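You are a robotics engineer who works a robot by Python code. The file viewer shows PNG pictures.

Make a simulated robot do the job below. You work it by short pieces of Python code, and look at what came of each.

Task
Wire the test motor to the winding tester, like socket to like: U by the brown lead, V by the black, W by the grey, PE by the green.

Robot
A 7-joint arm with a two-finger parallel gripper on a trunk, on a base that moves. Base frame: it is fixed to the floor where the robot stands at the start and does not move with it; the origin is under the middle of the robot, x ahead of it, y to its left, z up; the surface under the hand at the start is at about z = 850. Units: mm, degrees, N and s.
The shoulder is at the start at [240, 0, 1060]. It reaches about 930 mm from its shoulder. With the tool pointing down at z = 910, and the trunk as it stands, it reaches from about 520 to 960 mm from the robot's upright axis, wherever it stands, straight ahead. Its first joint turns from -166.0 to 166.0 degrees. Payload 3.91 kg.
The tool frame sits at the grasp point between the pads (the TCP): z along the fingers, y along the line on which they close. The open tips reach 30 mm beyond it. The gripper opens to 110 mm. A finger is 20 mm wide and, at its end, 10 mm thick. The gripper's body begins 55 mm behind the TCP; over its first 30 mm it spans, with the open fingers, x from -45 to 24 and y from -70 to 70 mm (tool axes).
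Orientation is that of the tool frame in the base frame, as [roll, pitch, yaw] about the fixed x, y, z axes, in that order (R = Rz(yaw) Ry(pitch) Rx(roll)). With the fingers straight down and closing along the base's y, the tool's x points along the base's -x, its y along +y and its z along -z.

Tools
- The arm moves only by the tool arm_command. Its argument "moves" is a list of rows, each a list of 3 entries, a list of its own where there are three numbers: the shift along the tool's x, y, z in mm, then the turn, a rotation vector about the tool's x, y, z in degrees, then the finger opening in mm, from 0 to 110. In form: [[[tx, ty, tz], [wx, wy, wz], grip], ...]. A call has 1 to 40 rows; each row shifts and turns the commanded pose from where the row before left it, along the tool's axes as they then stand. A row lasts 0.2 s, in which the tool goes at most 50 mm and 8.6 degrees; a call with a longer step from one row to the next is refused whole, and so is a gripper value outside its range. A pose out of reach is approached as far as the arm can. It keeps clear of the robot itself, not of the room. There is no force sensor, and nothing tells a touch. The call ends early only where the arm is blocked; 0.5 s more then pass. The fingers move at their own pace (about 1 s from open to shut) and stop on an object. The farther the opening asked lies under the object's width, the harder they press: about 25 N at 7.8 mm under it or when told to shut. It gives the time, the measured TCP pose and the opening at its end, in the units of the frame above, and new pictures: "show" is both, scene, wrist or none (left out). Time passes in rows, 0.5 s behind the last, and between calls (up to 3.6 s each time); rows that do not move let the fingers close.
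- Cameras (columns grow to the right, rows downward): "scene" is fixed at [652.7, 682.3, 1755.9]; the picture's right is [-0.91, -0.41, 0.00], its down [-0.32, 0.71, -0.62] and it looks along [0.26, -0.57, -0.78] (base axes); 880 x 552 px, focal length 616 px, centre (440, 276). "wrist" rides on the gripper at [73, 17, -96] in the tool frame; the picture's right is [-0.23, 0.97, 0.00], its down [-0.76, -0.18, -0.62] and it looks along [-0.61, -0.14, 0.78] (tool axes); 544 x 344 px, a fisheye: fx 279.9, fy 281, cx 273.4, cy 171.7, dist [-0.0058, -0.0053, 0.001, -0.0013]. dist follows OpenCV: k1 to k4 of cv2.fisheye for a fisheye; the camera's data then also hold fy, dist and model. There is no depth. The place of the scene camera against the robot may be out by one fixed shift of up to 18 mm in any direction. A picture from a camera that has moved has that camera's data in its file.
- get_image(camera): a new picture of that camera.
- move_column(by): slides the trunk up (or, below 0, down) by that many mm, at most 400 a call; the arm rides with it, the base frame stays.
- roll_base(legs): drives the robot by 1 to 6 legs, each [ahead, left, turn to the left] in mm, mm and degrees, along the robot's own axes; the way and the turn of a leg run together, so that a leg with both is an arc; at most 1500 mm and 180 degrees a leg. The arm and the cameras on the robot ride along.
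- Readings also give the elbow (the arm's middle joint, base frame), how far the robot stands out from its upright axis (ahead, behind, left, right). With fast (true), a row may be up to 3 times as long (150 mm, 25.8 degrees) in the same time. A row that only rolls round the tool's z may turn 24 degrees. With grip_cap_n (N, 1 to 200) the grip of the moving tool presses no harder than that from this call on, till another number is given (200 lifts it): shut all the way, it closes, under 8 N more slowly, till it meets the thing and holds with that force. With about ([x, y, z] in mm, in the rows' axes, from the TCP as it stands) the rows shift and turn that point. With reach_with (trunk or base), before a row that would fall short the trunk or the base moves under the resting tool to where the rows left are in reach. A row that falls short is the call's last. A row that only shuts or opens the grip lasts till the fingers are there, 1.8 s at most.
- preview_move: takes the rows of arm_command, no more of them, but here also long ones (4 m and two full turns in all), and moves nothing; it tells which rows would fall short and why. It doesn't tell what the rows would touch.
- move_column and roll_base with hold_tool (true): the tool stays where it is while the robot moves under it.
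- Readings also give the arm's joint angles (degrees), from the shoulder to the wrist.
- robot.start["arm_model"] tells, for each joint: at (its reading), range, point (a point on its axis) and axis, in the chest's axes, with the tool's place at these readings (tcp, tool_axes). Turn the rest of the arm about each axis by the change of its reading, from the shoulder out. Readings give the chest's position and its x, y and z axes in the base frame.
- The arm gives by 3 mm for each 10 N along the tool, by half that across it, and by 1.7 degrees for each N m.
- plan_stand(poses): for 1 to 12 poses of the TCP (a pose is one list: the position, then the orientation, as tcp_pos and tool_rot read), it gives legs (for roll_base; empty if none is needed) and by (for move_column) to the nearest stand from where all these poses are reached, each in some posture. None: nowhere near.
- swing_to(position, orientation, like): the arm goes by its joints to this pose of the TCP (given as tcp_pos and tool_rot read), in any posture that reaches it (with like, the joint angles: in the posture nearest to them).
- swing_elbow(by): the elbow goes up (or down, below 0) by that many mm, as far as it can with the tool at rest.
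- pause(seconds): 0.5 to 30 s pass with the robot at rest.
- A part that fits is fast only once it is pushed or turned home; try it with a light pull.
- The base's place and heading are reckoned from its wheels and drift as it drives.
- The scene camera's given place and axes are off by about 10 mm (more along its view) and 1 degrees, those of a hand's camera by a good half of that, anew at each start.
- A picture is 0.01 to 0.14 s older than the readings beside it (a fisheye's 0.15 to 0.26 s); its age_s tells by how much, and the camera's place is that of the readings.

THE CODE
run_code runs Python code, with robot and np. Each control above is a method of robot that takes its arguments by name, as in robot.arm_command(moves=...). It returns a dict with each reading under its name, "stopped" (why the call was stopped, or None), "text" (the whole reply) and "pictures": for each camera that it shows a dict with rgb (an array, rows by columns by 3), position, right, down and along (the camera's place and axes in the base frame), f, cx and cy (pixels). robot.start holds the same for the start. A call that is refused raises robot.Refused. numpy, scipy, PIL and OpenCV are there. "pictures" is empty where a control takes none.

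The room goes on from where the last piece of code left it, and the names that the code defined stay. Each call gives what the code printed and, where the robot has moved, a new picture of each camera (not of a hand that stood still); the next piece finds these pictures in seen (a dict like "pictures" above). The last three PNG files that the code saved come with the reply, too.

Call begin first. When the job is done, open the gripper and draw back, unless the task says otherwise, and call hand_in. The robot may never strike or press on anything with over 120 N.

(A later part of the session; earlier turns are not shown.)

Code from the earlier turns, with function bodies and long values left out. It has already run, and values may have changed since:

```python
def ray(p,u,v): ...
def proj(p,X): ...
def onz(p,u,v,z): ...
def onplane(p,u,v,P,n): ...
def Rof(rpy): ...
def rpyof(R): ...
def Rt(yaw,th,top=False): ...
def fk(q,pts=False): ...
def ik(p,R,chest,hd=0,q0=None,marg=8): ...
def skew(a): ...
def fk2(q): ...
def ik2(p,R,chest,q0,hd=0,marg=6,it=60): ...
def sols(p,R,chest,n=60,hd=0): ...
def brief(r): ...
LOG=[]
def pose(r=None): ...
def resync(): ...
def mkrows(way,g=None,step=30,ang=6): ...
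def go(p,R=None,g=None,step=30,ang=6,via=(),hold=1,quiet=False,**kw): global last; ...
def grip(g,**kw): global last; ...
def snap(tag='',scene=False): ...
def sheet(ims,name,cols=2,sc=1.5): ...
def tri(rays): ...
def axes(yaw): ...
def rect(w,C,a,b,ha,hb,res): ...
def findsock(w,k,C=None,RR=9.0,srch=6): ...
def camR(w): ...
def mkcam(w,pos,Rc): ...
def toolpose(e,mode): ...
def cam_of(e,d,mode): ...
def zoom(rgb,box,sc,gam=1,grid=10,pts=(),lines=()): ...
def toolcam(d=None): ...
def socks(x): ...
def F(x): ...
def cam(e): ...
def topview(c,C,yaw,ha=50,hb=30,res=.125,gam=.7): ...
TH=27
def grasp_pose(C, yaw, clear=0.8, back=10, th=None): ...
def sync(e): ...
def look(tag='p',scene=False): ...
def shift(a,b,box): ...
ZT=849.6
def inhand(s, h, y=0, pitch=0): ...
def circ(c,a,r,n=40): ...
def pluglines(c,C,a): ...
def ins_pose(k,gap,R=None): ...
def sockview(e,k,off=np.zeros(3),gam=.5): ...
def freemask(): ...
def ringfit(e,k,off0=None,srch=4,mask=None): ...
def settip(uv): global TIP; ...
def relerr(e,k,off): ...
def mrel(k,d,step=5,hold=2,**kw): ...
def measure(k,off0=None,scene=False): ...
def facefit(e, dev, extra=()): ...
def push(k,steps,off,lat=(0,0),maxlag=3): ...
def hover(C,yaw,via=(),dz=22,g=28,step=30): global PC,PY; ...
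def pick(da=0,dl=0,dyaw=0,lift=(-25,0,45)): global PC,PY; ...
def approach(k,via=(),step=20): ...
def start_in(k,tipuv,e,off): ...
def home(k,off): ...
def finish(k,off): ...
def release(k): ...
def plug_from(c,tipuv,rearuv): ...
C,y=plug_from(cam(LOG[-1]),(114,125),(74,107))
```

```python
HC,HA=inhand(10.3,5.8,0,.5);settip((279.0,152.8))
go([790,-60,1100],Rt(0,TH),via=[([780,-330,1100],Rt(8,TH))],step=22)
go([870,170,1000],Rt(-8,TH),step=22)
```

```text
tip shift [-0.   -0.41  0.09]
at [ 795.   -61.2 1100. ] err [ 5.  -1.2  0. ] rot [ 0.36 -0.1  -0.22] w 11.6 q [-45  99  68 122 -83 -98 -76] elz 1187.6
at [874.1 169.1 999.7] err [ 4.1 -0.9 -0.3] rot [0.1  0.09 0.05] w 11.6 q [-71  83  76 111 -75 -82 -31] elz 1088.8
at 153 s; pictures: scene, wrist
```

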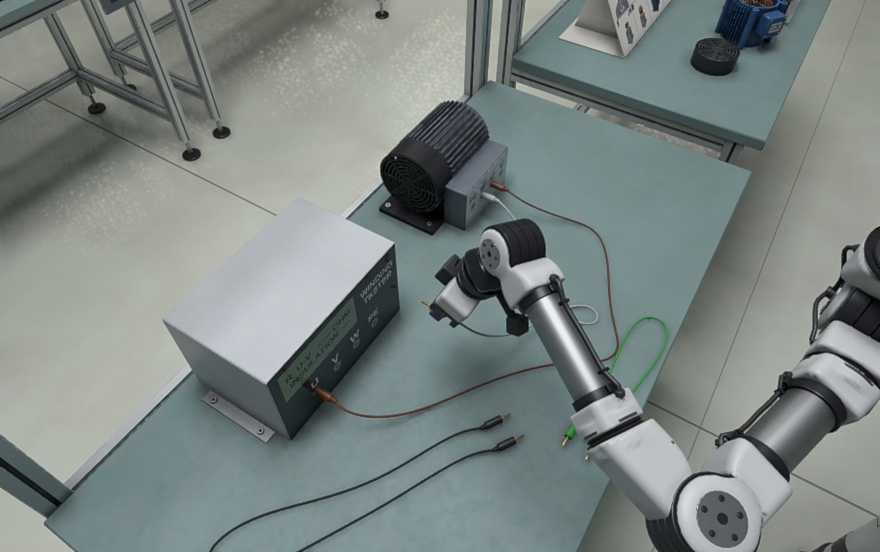

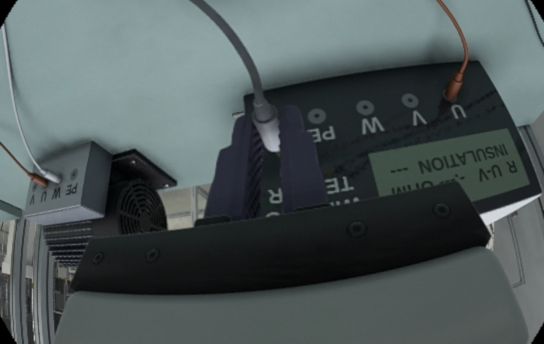

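```python
look('t')
e,off,d=approach('tW')
```

```text
at [950.7 247.2 925.5] err [0.32 1.38 0.14] rot [-0.34  0.15 -0.2 ] w 11.6 q [-66  79  81  90 -73 -73 -14] elz 1058.6
off [0.09 0.63 0.46] q 0.97 -> gap,left,up [10.13 -4.31  0.72] {'tV': [0.1, 0.5, 0.4]}
at 156 s; pictures: scene, wrist, a.png
```

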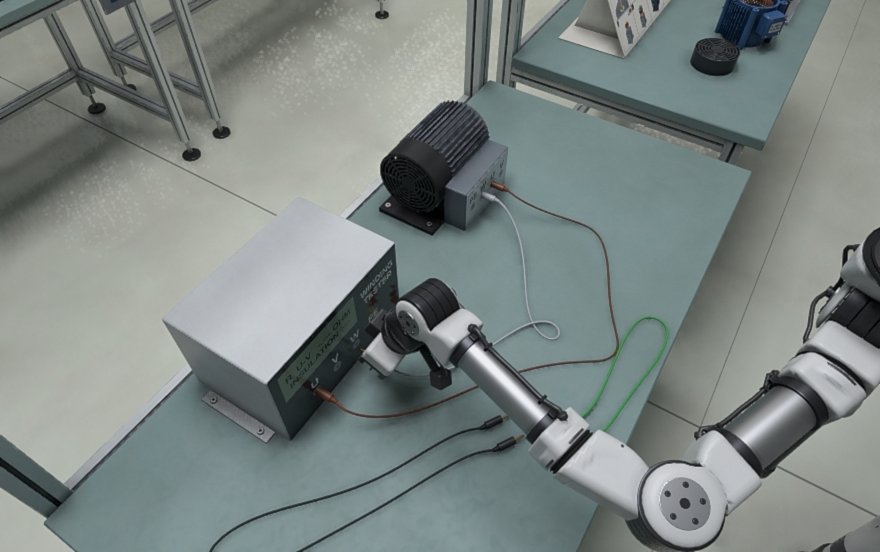

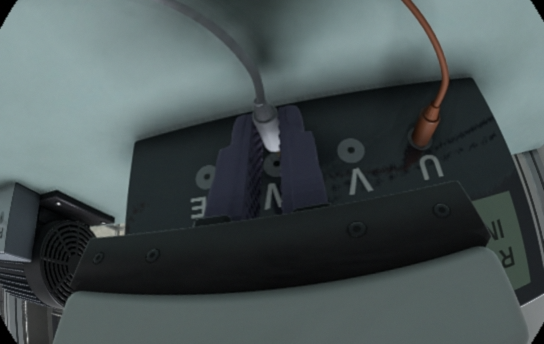

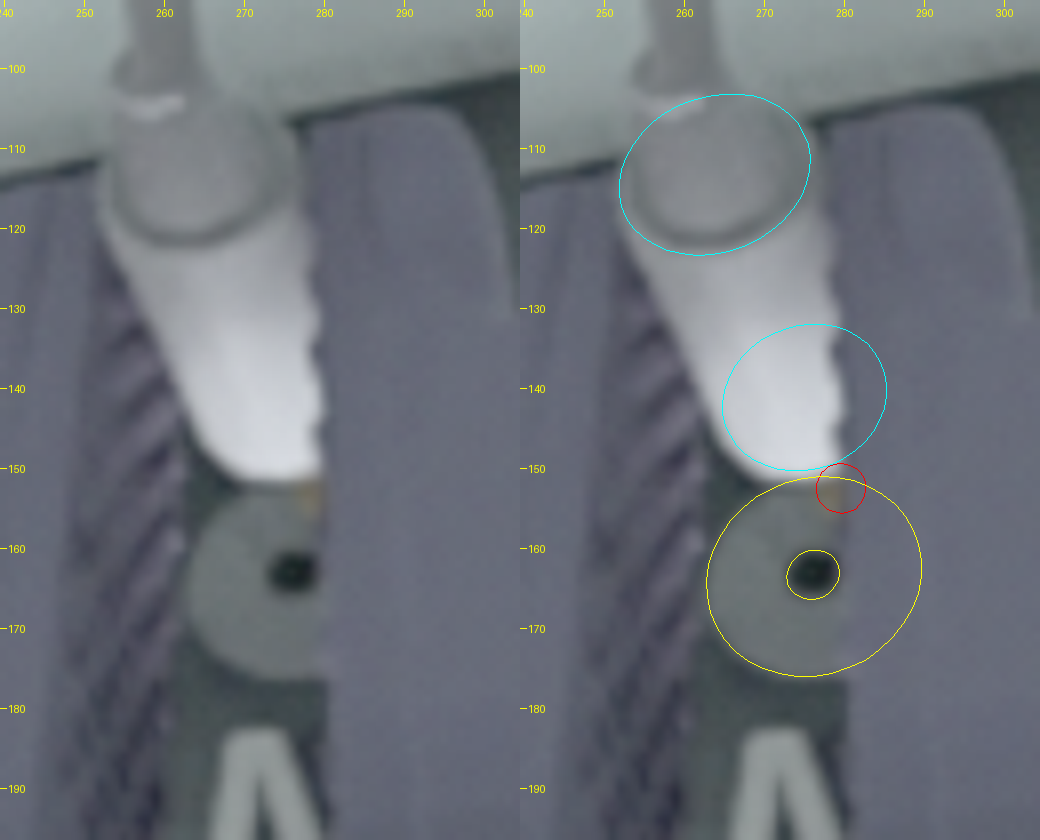

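```python
off=start_in('tW',(279.1,153.2),e,off)
```

```text
tip shift [ 0.12 -0.4   0.31]
off [ 0.04  0.29 -0.43] q 0.94 -> gap,left,up [ 4.83 -0.03  0.86] {'tV': [0.0, 0.2, -0.4]}
off [0.08 0.58 0.41] q 0.93 -> gap,left,up [1.07 0.03 0.74] {'tV': [-0.0, -0.2, 0.3]}
gap,l,u [-0.25  1.35 -0.72] q 0.94 vis None lag [ 1.17  0.85 -0.72] rot [-0.01  0.04  0.01] w 11.6
gap,l,u [-0.96  0.85 -0.27] q 0.91 vis None lag [2.37 0.75 0.25] rot [0.03 0.23 0.13] w 11.6
gap,l,u [-3.18  0.71  0.64] q 0.89 vis None lag [ 2.09  0.82 -0.18] rot [0.19 0.36 0.21] w 11.6
gap,l,u [-5.75  0.83  1.3 ] q 0.83 vis None lag [ 1.42  0.67 -0.23] rot [0.15 0.6  0.18] w 11.6
at 161 s; pictures: scene, wrist, a.png
```

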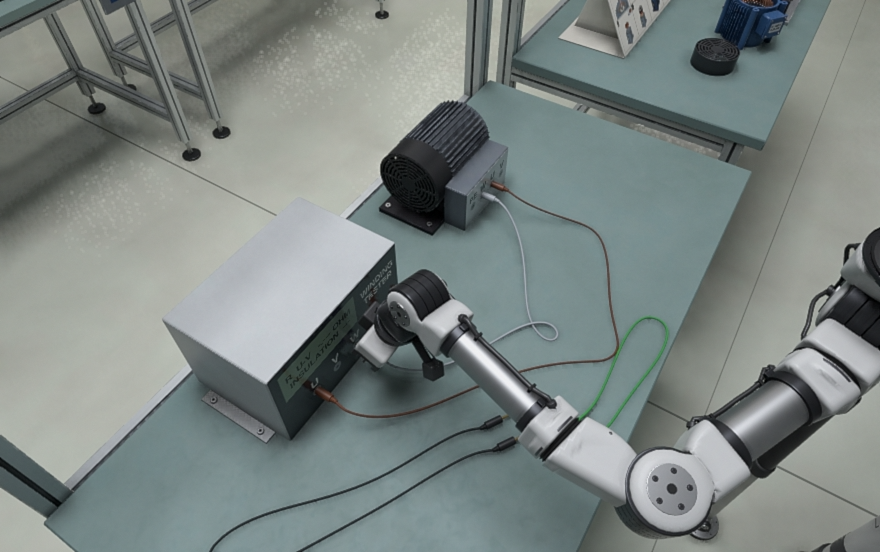

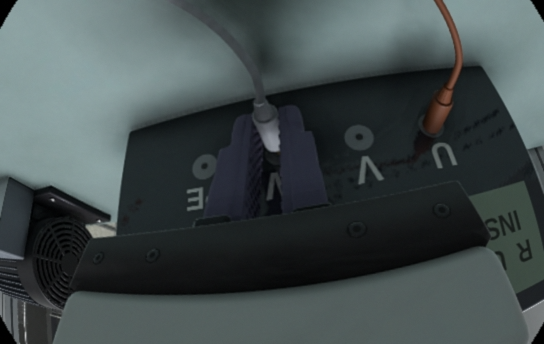

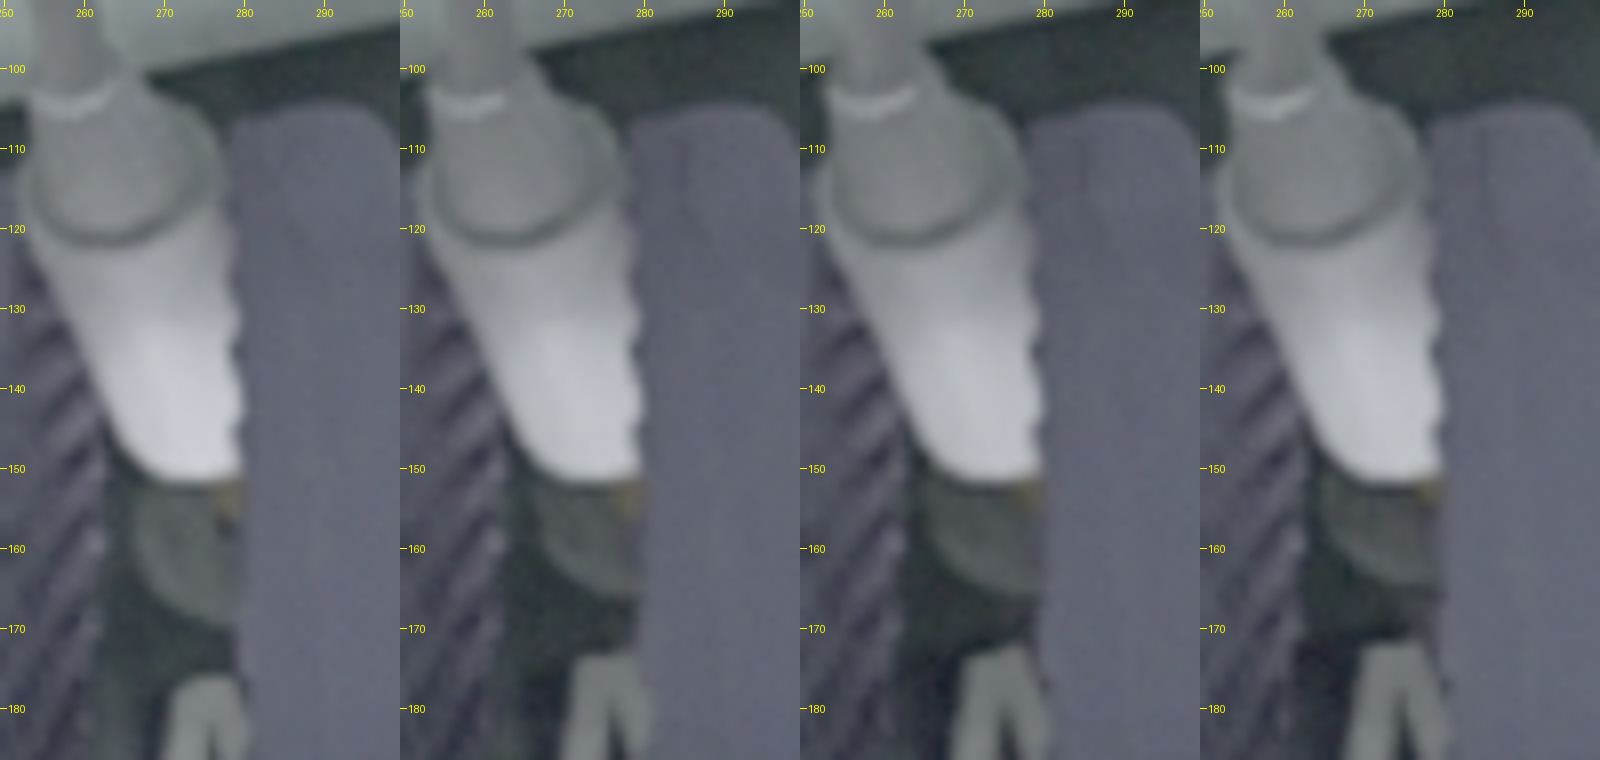

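```python
ES=home('tW',off)
```

```text
gap,l,u [-8.09  1.19  1.5 ] q 0.83 vis None lag [2.17 0.18 1.06] rot [0.17 0.38 0.28] w 11.6
gap,l,u [-11.09   1.46   2.01] q 0.76 vis [-9.98  0.29 -0.05] lag [2.15 0.62 0.38] rot [0.12 0.42 0.2 ] w 11.6
gap,l,u [-11.78   1.26   1.52] q 0.78 vis [-11.12   0.27  -0.  ] lag [ 3.41  0.19 -0.54] rot [0.11 0.53 0.17] w 11.6
gap,l,u [-13.32   1.66   1.94] q 0.75 vis [-11.77   0.3   -0.05] lag [3.82 1.73 0.52] rot [0.25 0.64 0.28] w 11.6
gap,l,u [-13.97   1.61   1.67] q 0.66 vis [-12.62   0.29  -0.05] lag [5.05 0.54 0.83] rot [0.2  0.91 0.25] w 11.6
gap,l,u [-16.83   1.67   1.22] q 0.8 vis [-16.03   0.32  -0.1 ] lag [ 4.2   0.71 -0.8 ] rot [0.23 0.87 0.25] w 11.6
gap,l,u [-17.81   2.02   1.82] q 0.56 vis [-16.6    0.31  -0.1 ] lag [4.69 0.01 0.89] rot [0.23 0.96 0.26] w 11.6
gap,l,u [-17.81   2.09   1.61] q 0.5 vis [-16.62   0.31  -0.09] lag [ 6.15 -0.05  0.89] rot [0.16 1.05 0.2 ] w 11.6
gap,l,u [-18.1    4.35   5.67] q 0.67 vis [-16.61   0.29  -0.07] lag [7.25 0.35 0.96] rot [0.1  1.3  0.22] w 11.6
at 168 s; pictures: scene, wrist, a.png
```

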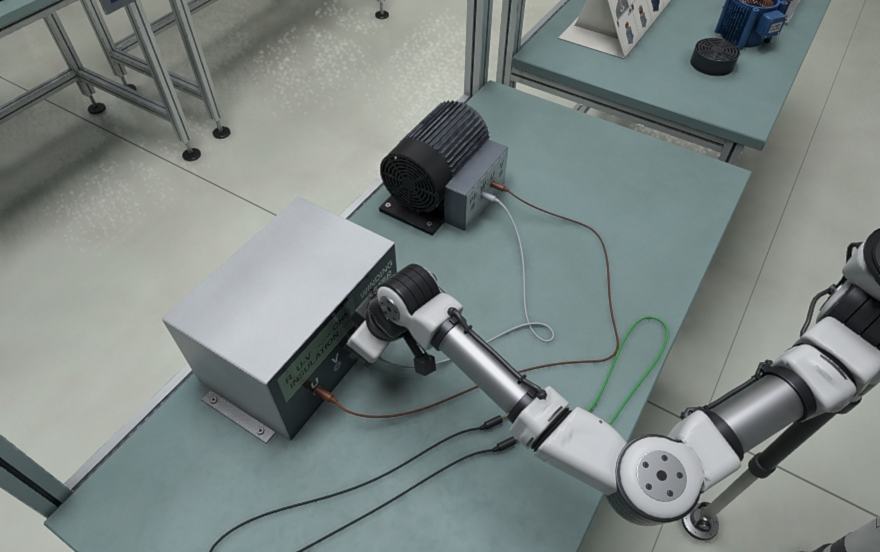

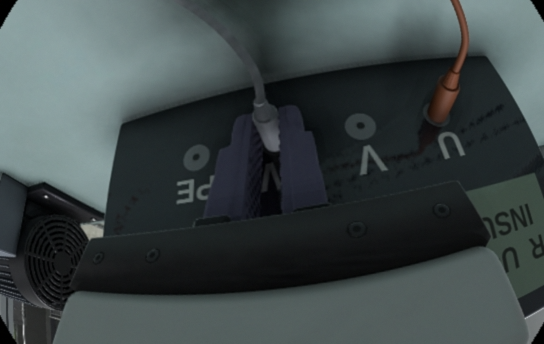

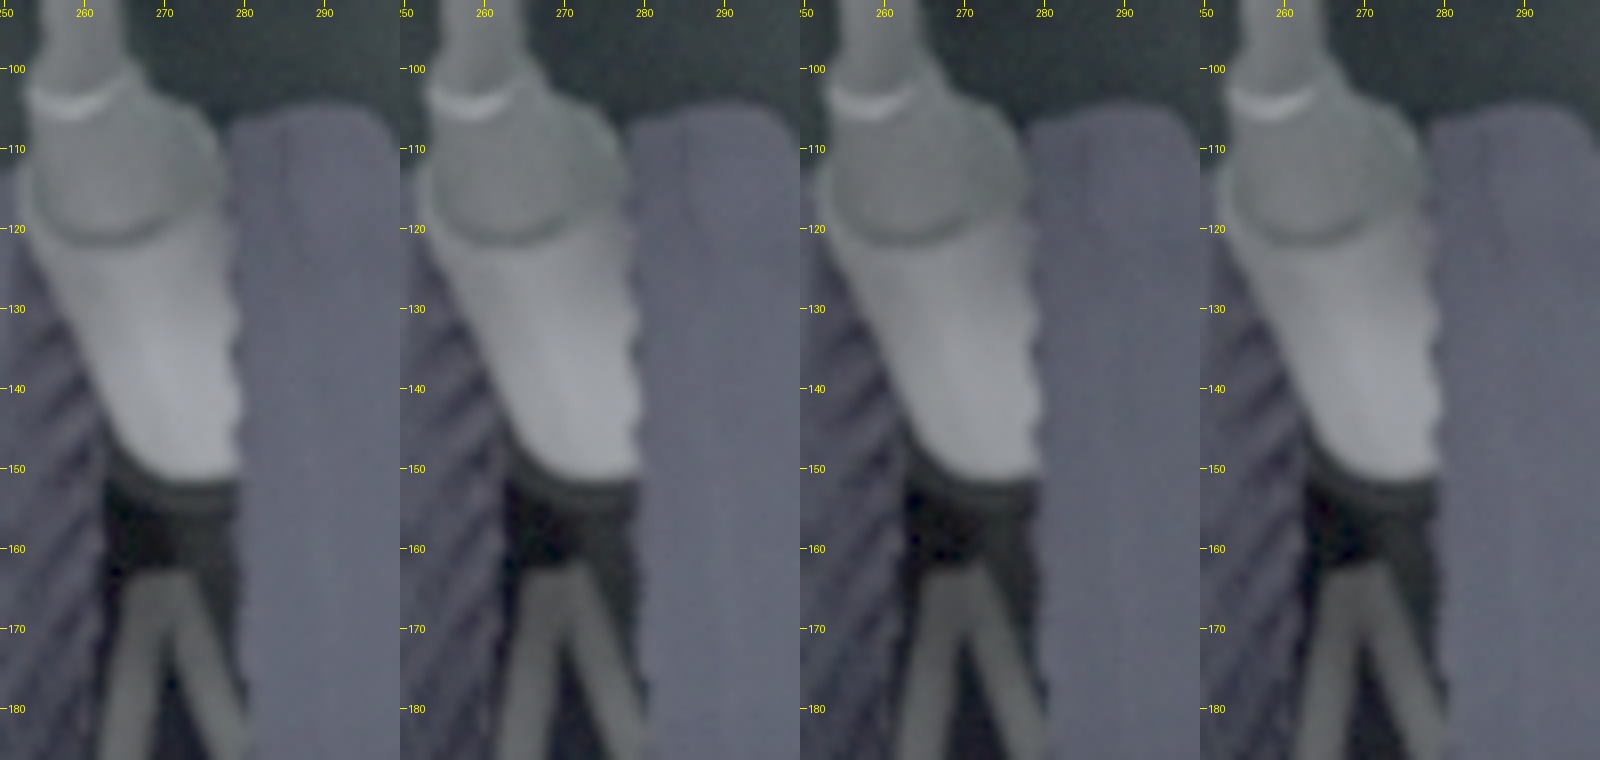

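```python
finish('tW',off)
def preview(way):
    rows,_,_,_=mkrows(way,None,48,8.4);print(len(rows));r=robot.preview_move(moves=rows[:40]);print(r['text'])
p,R=grasp_pose([750,248,0],-129,0)
preview([([850,260,1020],Rt(-50,20)),([790,290,1000],Rt(-100,20)),(p+[0,0,60],R),(p,R)])
```

```text
gap,l,u [-17.62   2.51   2.39] q 0.77 vis [-16.59   0.31  -0.2 ] lag [-0.45  0.81  0.27] rot [0.2  0.02 0.33] w 11.6
gap,l,u [-17.83   2.91   3.01] q 0.73 vis [-16.61   0.31  -0.14] lag [5.01 0.59 0.  ] rot [0.15 0.78 0.16] w 11.6
gap,l,u [-17.79   1.77   1.29] q 0.71 vis [-16.6    0.31  -0.22] lag [1.51 1.   0.19] rot [0.27 0.17 0.3 ] w 11.6
grip 21.7 None
at [940.6 243.  985.4] err [ 0.28 -1.18  1.16] rot [0.21 0.27 0.02] w 21.7 q [-66  84  77  92 -78 -78 -16] elz 1088.4
18
every row is in reach
at 175 s; pictures: scene, wrist, a.png
```

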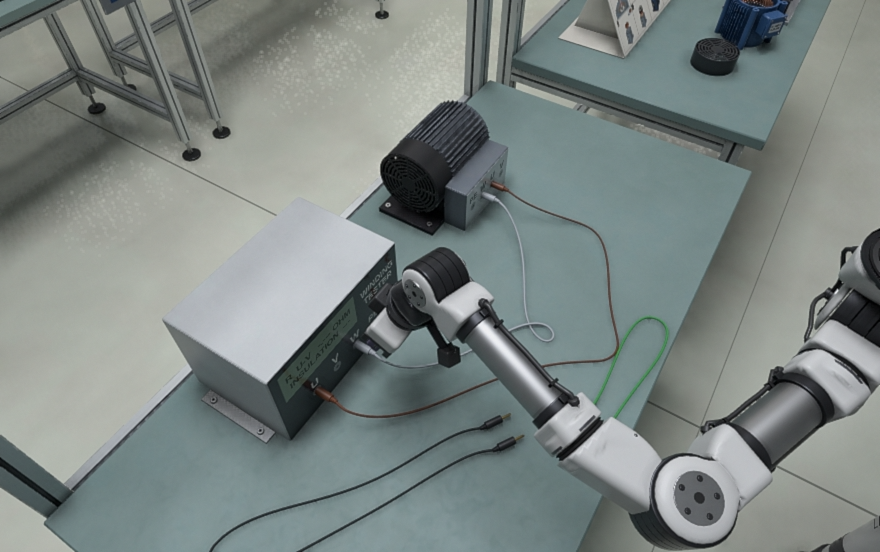

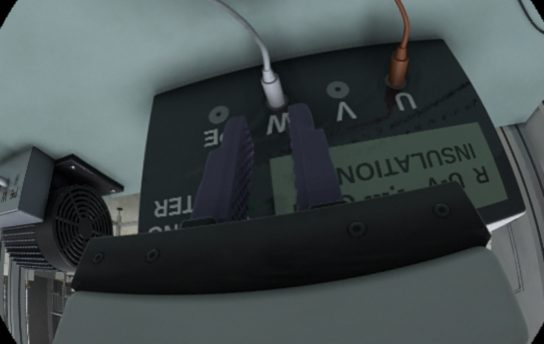

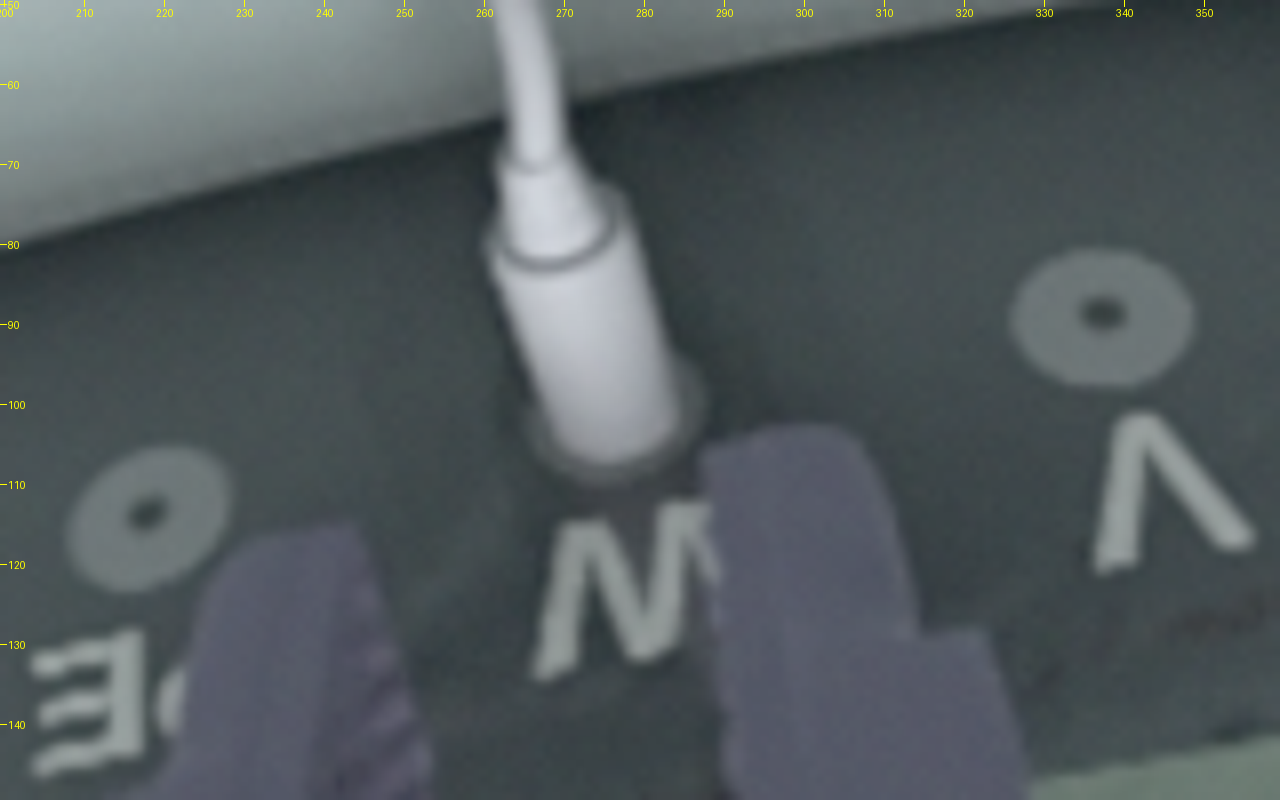

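```python
go([860,260,1020],Rt(-30,20),g=40)
last=robot.swing_elbow(by=50);brief(last);look('p')
go([775,285,960],Rt(-129,20),via=[([810,280,1010],Rt(-90,20))],hold=2);e=look('p',True)
sheet([topview(cam(e),[735,262,ZT+6],-129,60,60,.15)],'a.png',1,1)
```

```text
at [ 858.5  258.  1022.7] err [-1.5 -2.   2.7] rot [-0.34 -0.03  0.1 ] w 39.7 q [-75  86  72  98 -91 -88   8] elz 1100.1
{'t': 177.7, 'tcp_pos': [858.2, 258.1, 1022.8], 'tool_rot': [-179.7, 20.3, 150.2], 'gripper_width': 39.7, 'joint angles': [-76.7, 87.6, 78.0, 98.7, -92.5, -82.2, 8.0], 'elbow': [457.7, 394.8, 1136.7], 'robot x, y, heading': [100.4, 50.9, 0.0], 'chest position': [240.0, 50.9, 1145.7], 'stopped': None}
at [774.8 287.2 956.8] err [-0.2  2.2 -3.2] rot [ 0.1  -0.2   0.13] w 39.7 q [ -76   84   84   90 -103 -104  112] elz 1113.4
at 182 s; pictures: scene, wrist, a.png
```

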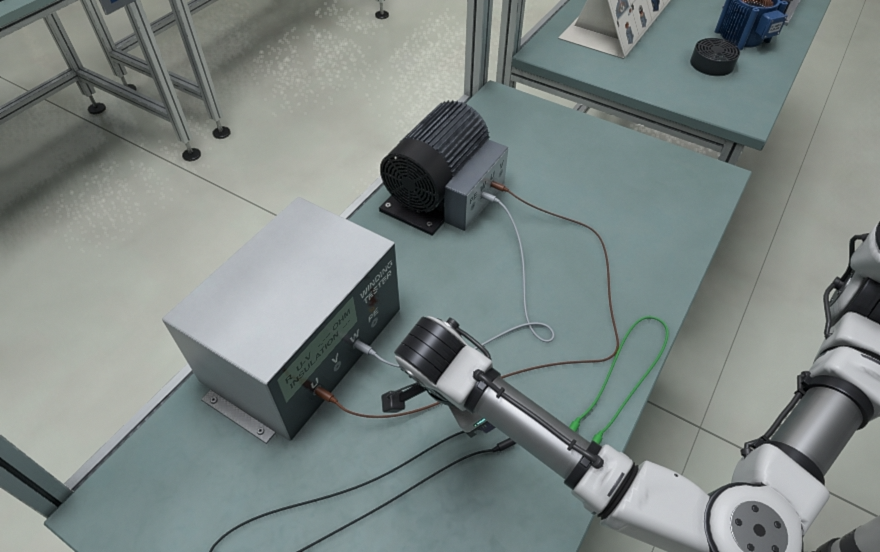

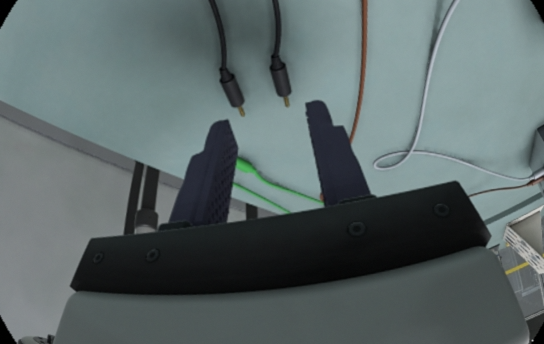

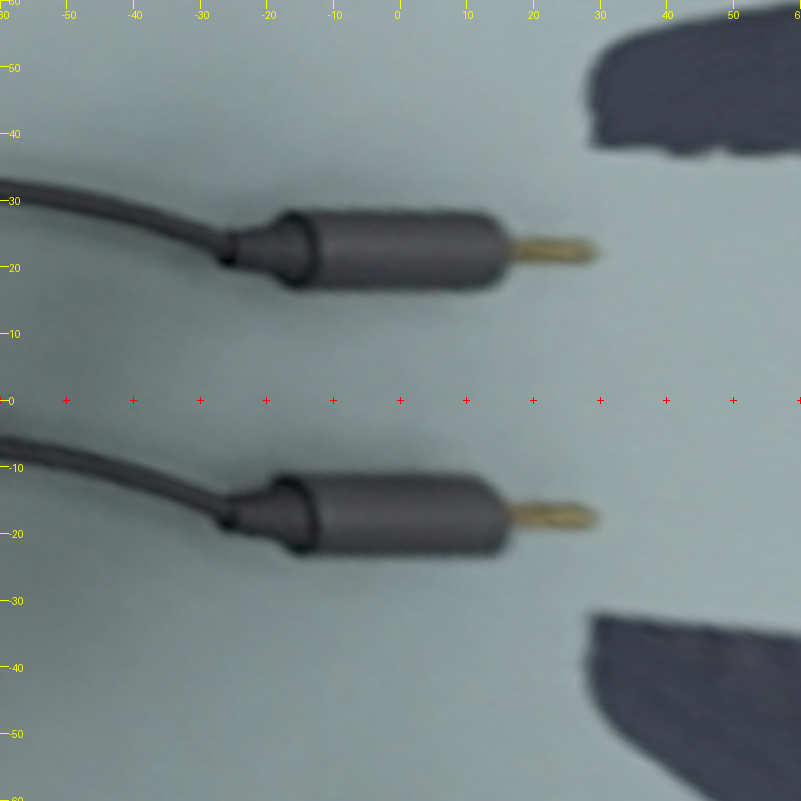

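```python
f,l,z=axes(-129)
BK2=np.array([735,262,0])-l*17.3+f*.5
e=hover(np.array([735,262,0])+l*22.5+f*.5,-129.3)
```

```text
at [761.8 260.4 904.4] err [0.06 1.25 1.62] rot [ 0.17  0.21 -0.24] w 27.7 q [ -75   84   92   90 -108  -99  114] elz 1103.4
at 183 s; pictures: scene, wrist, a.png
```

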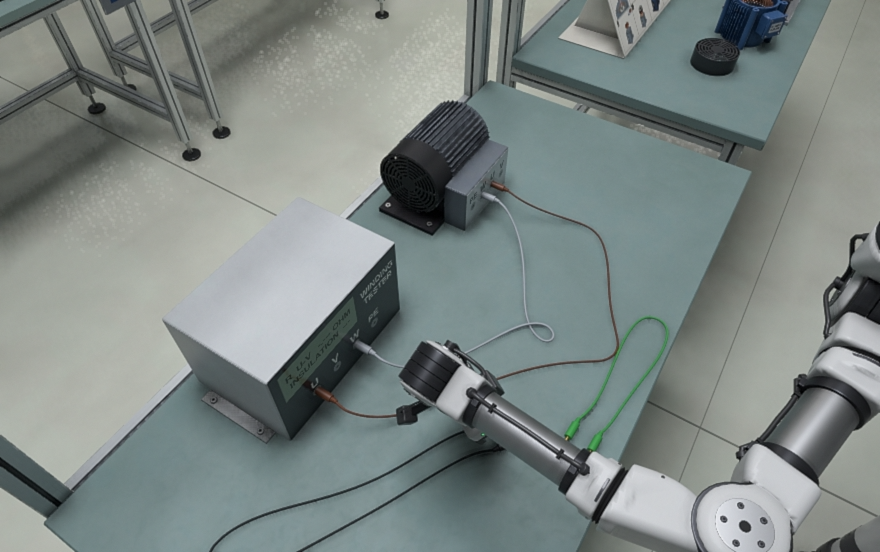

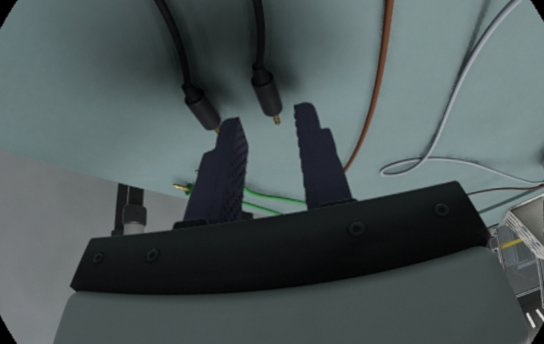

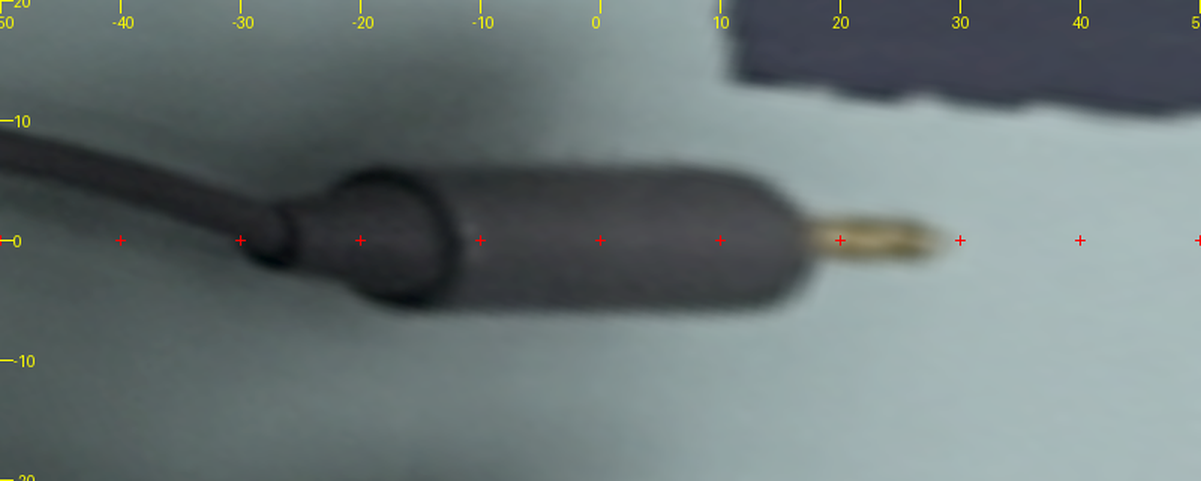

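```python
pick(-1.0,.1,0,lift=(-15,15,70))
```

```text
at [763.1 261.3 881.9] err [0.65 1.44 1.02] rot [-0.19 -0.07  0.39] w 27.7 q [ -75   81   93   89 -106  -98  114] elz 1090.7
tip height 0.8227690084854657
grip 11.7 None
at [782.6 262.4 964.4] err [-0.81 -0.1   0.8 ] rot [ 0.02 -0.03  0.08] w 11.7 q [ -72   89   89   86 -114 -102  113] elz 1140.6
at 188 s; pictures: scene, wrist, a.png
```

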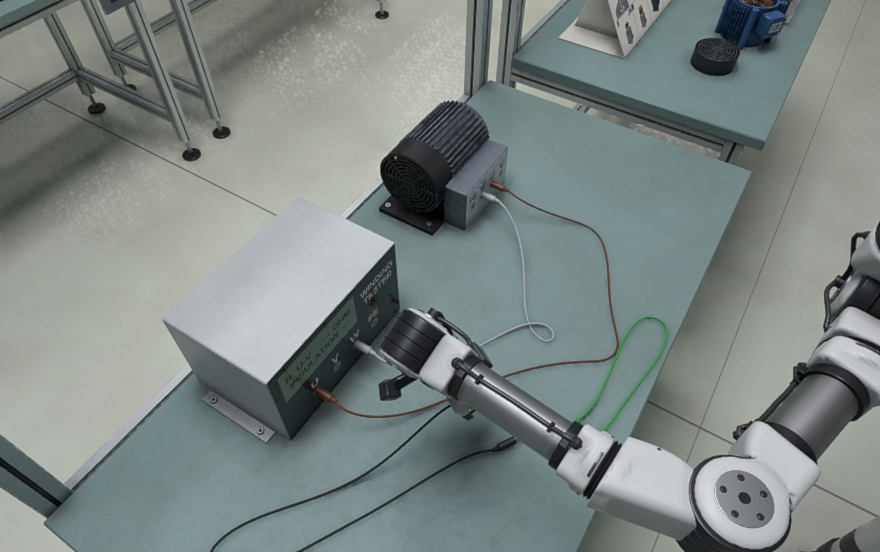

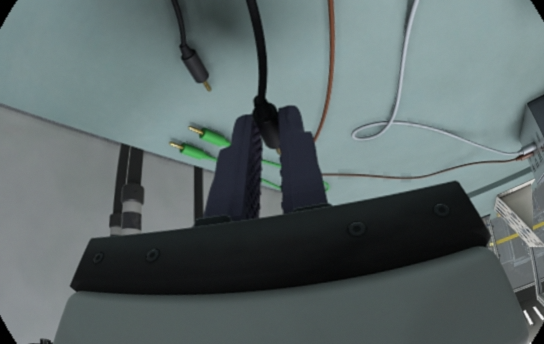

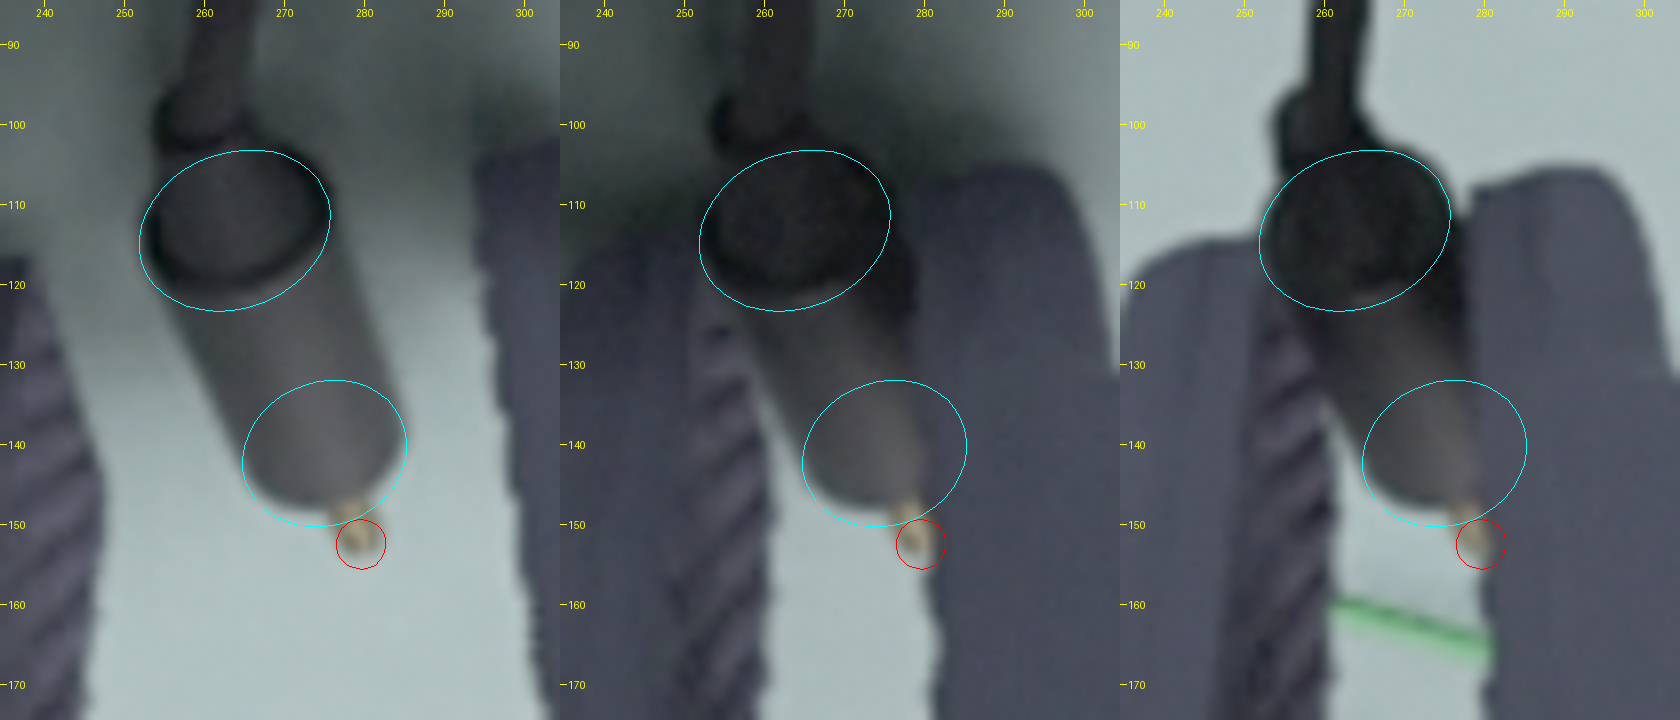

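```python
HC,HA=inhand(10,5.1,0,.3);settip((278.7,151.2))
go([890,295,985],Rt(-8,TH),via=[([800,270,1000],Rt(-90,TH)),([840,280,1000],Rt(-50,TH))],step=20,ang=5);look('t')
e,off,d=approach('tV')
```

```text
tip shift [-0.08 -0.42 -0.06]
at [890.8 294.9 985.1] err [ 0.8 -0.1  0.1] rot [ 0.07 -0.11  0.15] w 11.7 q [-78 102  97  98 -96 -55 -13] elz 1211.8
at [957.  294.8 926.2] err [-0.49 -0.26  0.19] rot [-0.25  0.14  0.04] w 11.7 q [-67  95 100  83 -92 -54  -9] elz 1162.5
off [ 0.05  0.37 -0.62] q 0.96 -> gap,left,up [11.04 -2.43 -0.62] {'tPE': [0.1, 1.0, -0.5]}
at 196 s; pictures: scene, wrist, a.png
```

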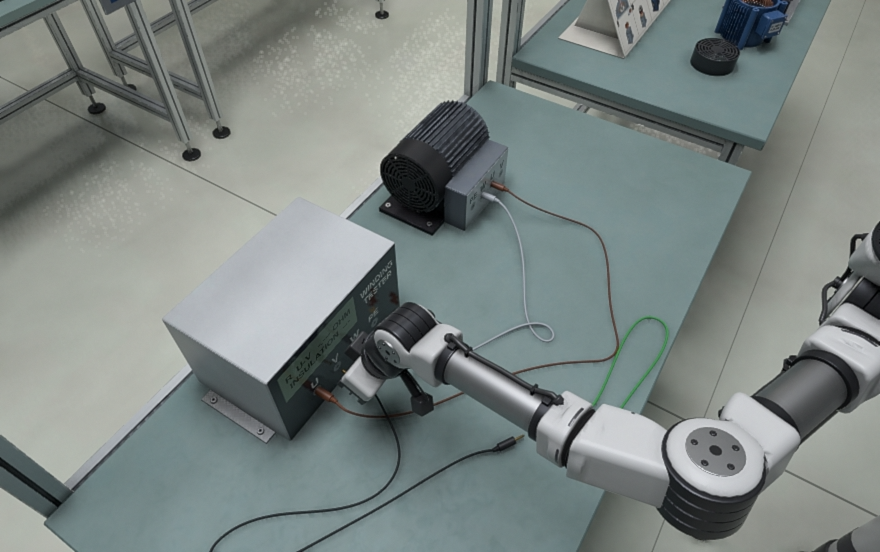

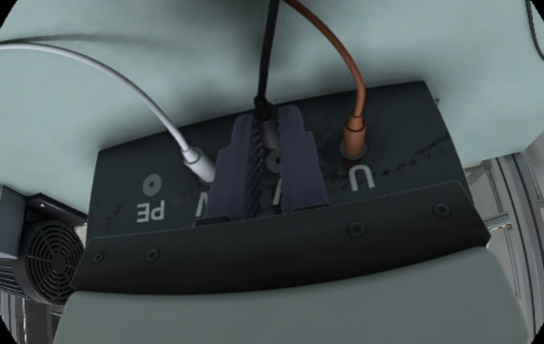

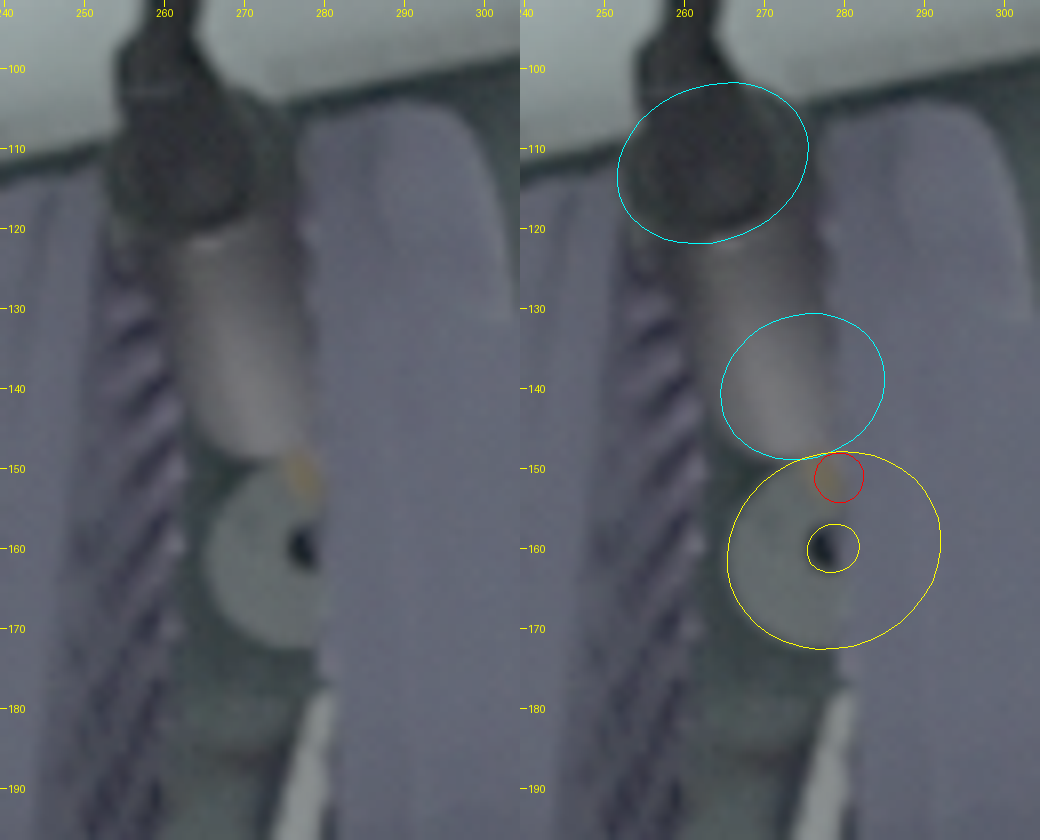

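```python
off=start_in('tV',(278.3,151.5),e,off)
```

```text
tip shift [-0.05 -0.7   0.08]
off [ 0.12  0.84 -0.07] q 0.94 -> gap,left,up [ 5.2   0.72 -0.52] {'tPE': [0.1, 1.0, -0.3]}
off [0.04 0.28 0.21] q 0.92 -> gap,left,up [ 1.94  0.21 -0.02] {'tPE': [0.1, 0.9, 0.1]}
gap,l,u [ 0.18  0.58 -0.33] q 0.89 vis None lag [ 0.71 -0.36  0.21] rot [-0.01  0.07 -0.04] w 11.7
gap,l,u [-1.98  0.43  0.42] q 0.86 vis None lag [0.59 0.2  1.23] rot [ 0.01 -0.03  0.  ] w 11.7
gap,l,u [-3.8   0.16 -0.1 ] q 0.84 vis None lag [ 0.75 -1.32  0.43] rot [-0.01  0.02 -0.24] w 11.7
gap,l,u [-5.48 -0.06 -0.17] q 0.84 vis None lag [ 0.97 -0.54  1.03] rot [-0.1   0.26 -0.17] w 11.7
at 202 s; pictures: scene, wrist, a.png
```

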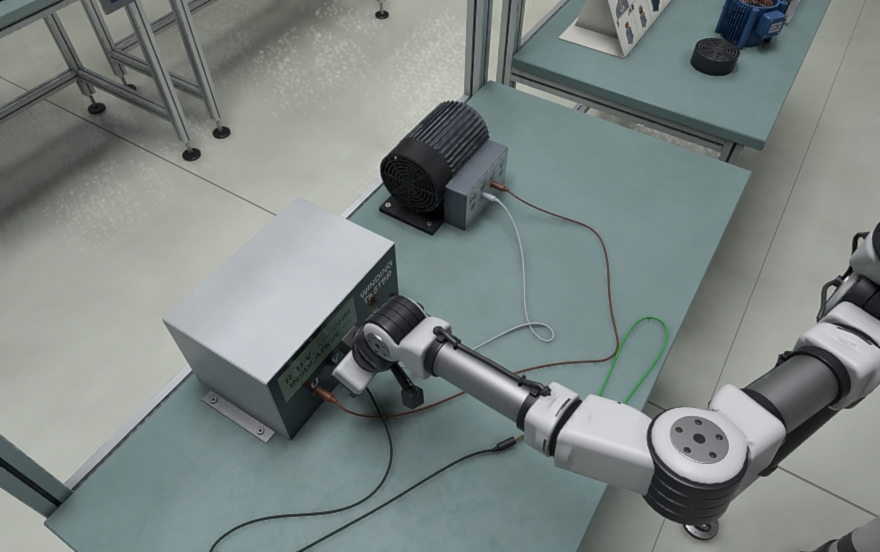

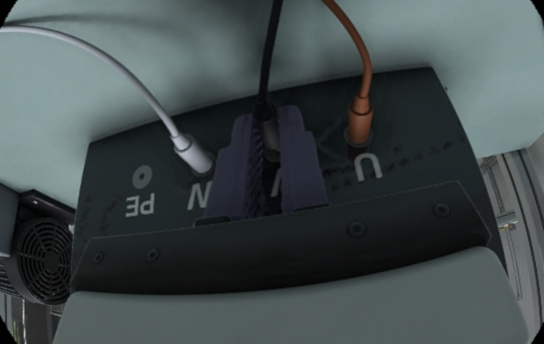

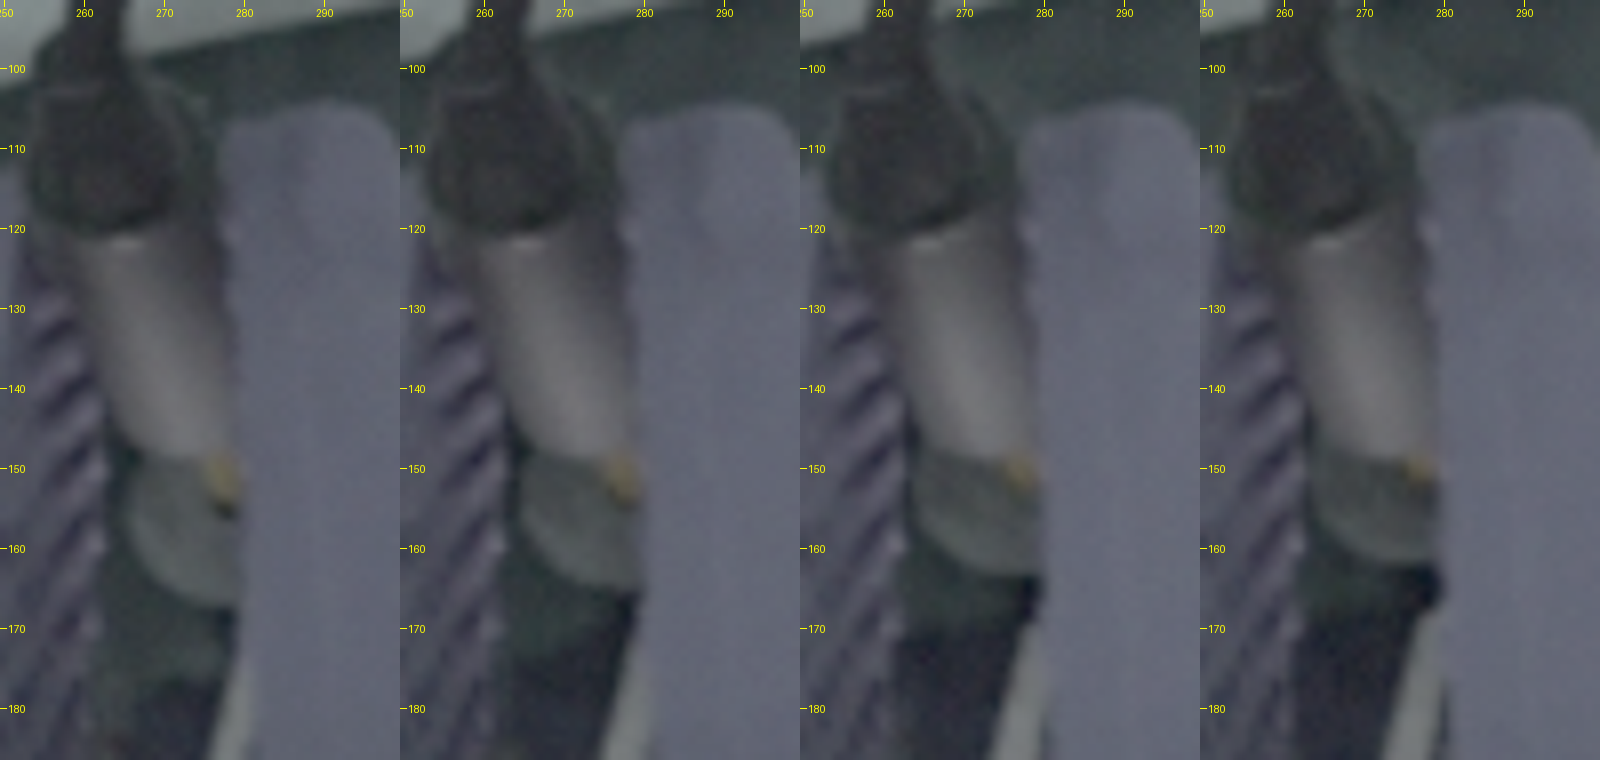

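```python
ES=home('tV',off)
```

```text
gap,l,u [-9.27  0.31  0.33] q 0.87 vis None lag [ 0.17 -0.53  0.42] rot [-0.08  0.27 -0.27] w 11.7
gap,l,u [-10.82  -0.08  -0.25] q 0.9 vis None lag [ 1.6  -0.69  0.84] rot [-0.09  0.31 -0.2 ] w 11.7
gap,l,u [-12.26   0.11  -0.1 ] q 0.88 vis None lag [ 2.08  0.32 -0.36] rot [-0.02  0.48 -0.24] w 11.7
gap,l,u [-12.33  -0.03  -0.52] q 0.92 vis None lag [3.9  0.08 0.  ] rot [ 0.03  0.71 -0.2 ] w 11.7
gap,l,u [-13.24  -0.15  -0.45] q 0.89 vis None lag [ 4.99 -0.5   0.23] rot [ 0.02  0.72 -0.11] w 11.7
gap,l,u [-16.91  -0.09   0.15] q 0.87 vis None lag [ 3.37 -0.49 -0.17] rot [ 0.06  0.59 -0.05] w 11.7
gap,l,u [-17.43  -1.25  -0.68] q 0.38 vis None lag [ 4.34 -0.66  0.03] rot [ 0.05  0.62 -0.08] w 11.7
gap,l,u [-17.36   0.33  -4.57] q 0.12 vis None lag [ 5.82 -0.99  0.56] rot [-0.08  0.85 -0.08] w 11.7
gap,l,u [-17.67  -0.65   0.13] q 0.2 vis None lag [ 6.94 -1.2  -0.13] rot [-0.09  1.   -0.03] w 11.7
at 209 s; pictures: scene, wrist, a.png
```

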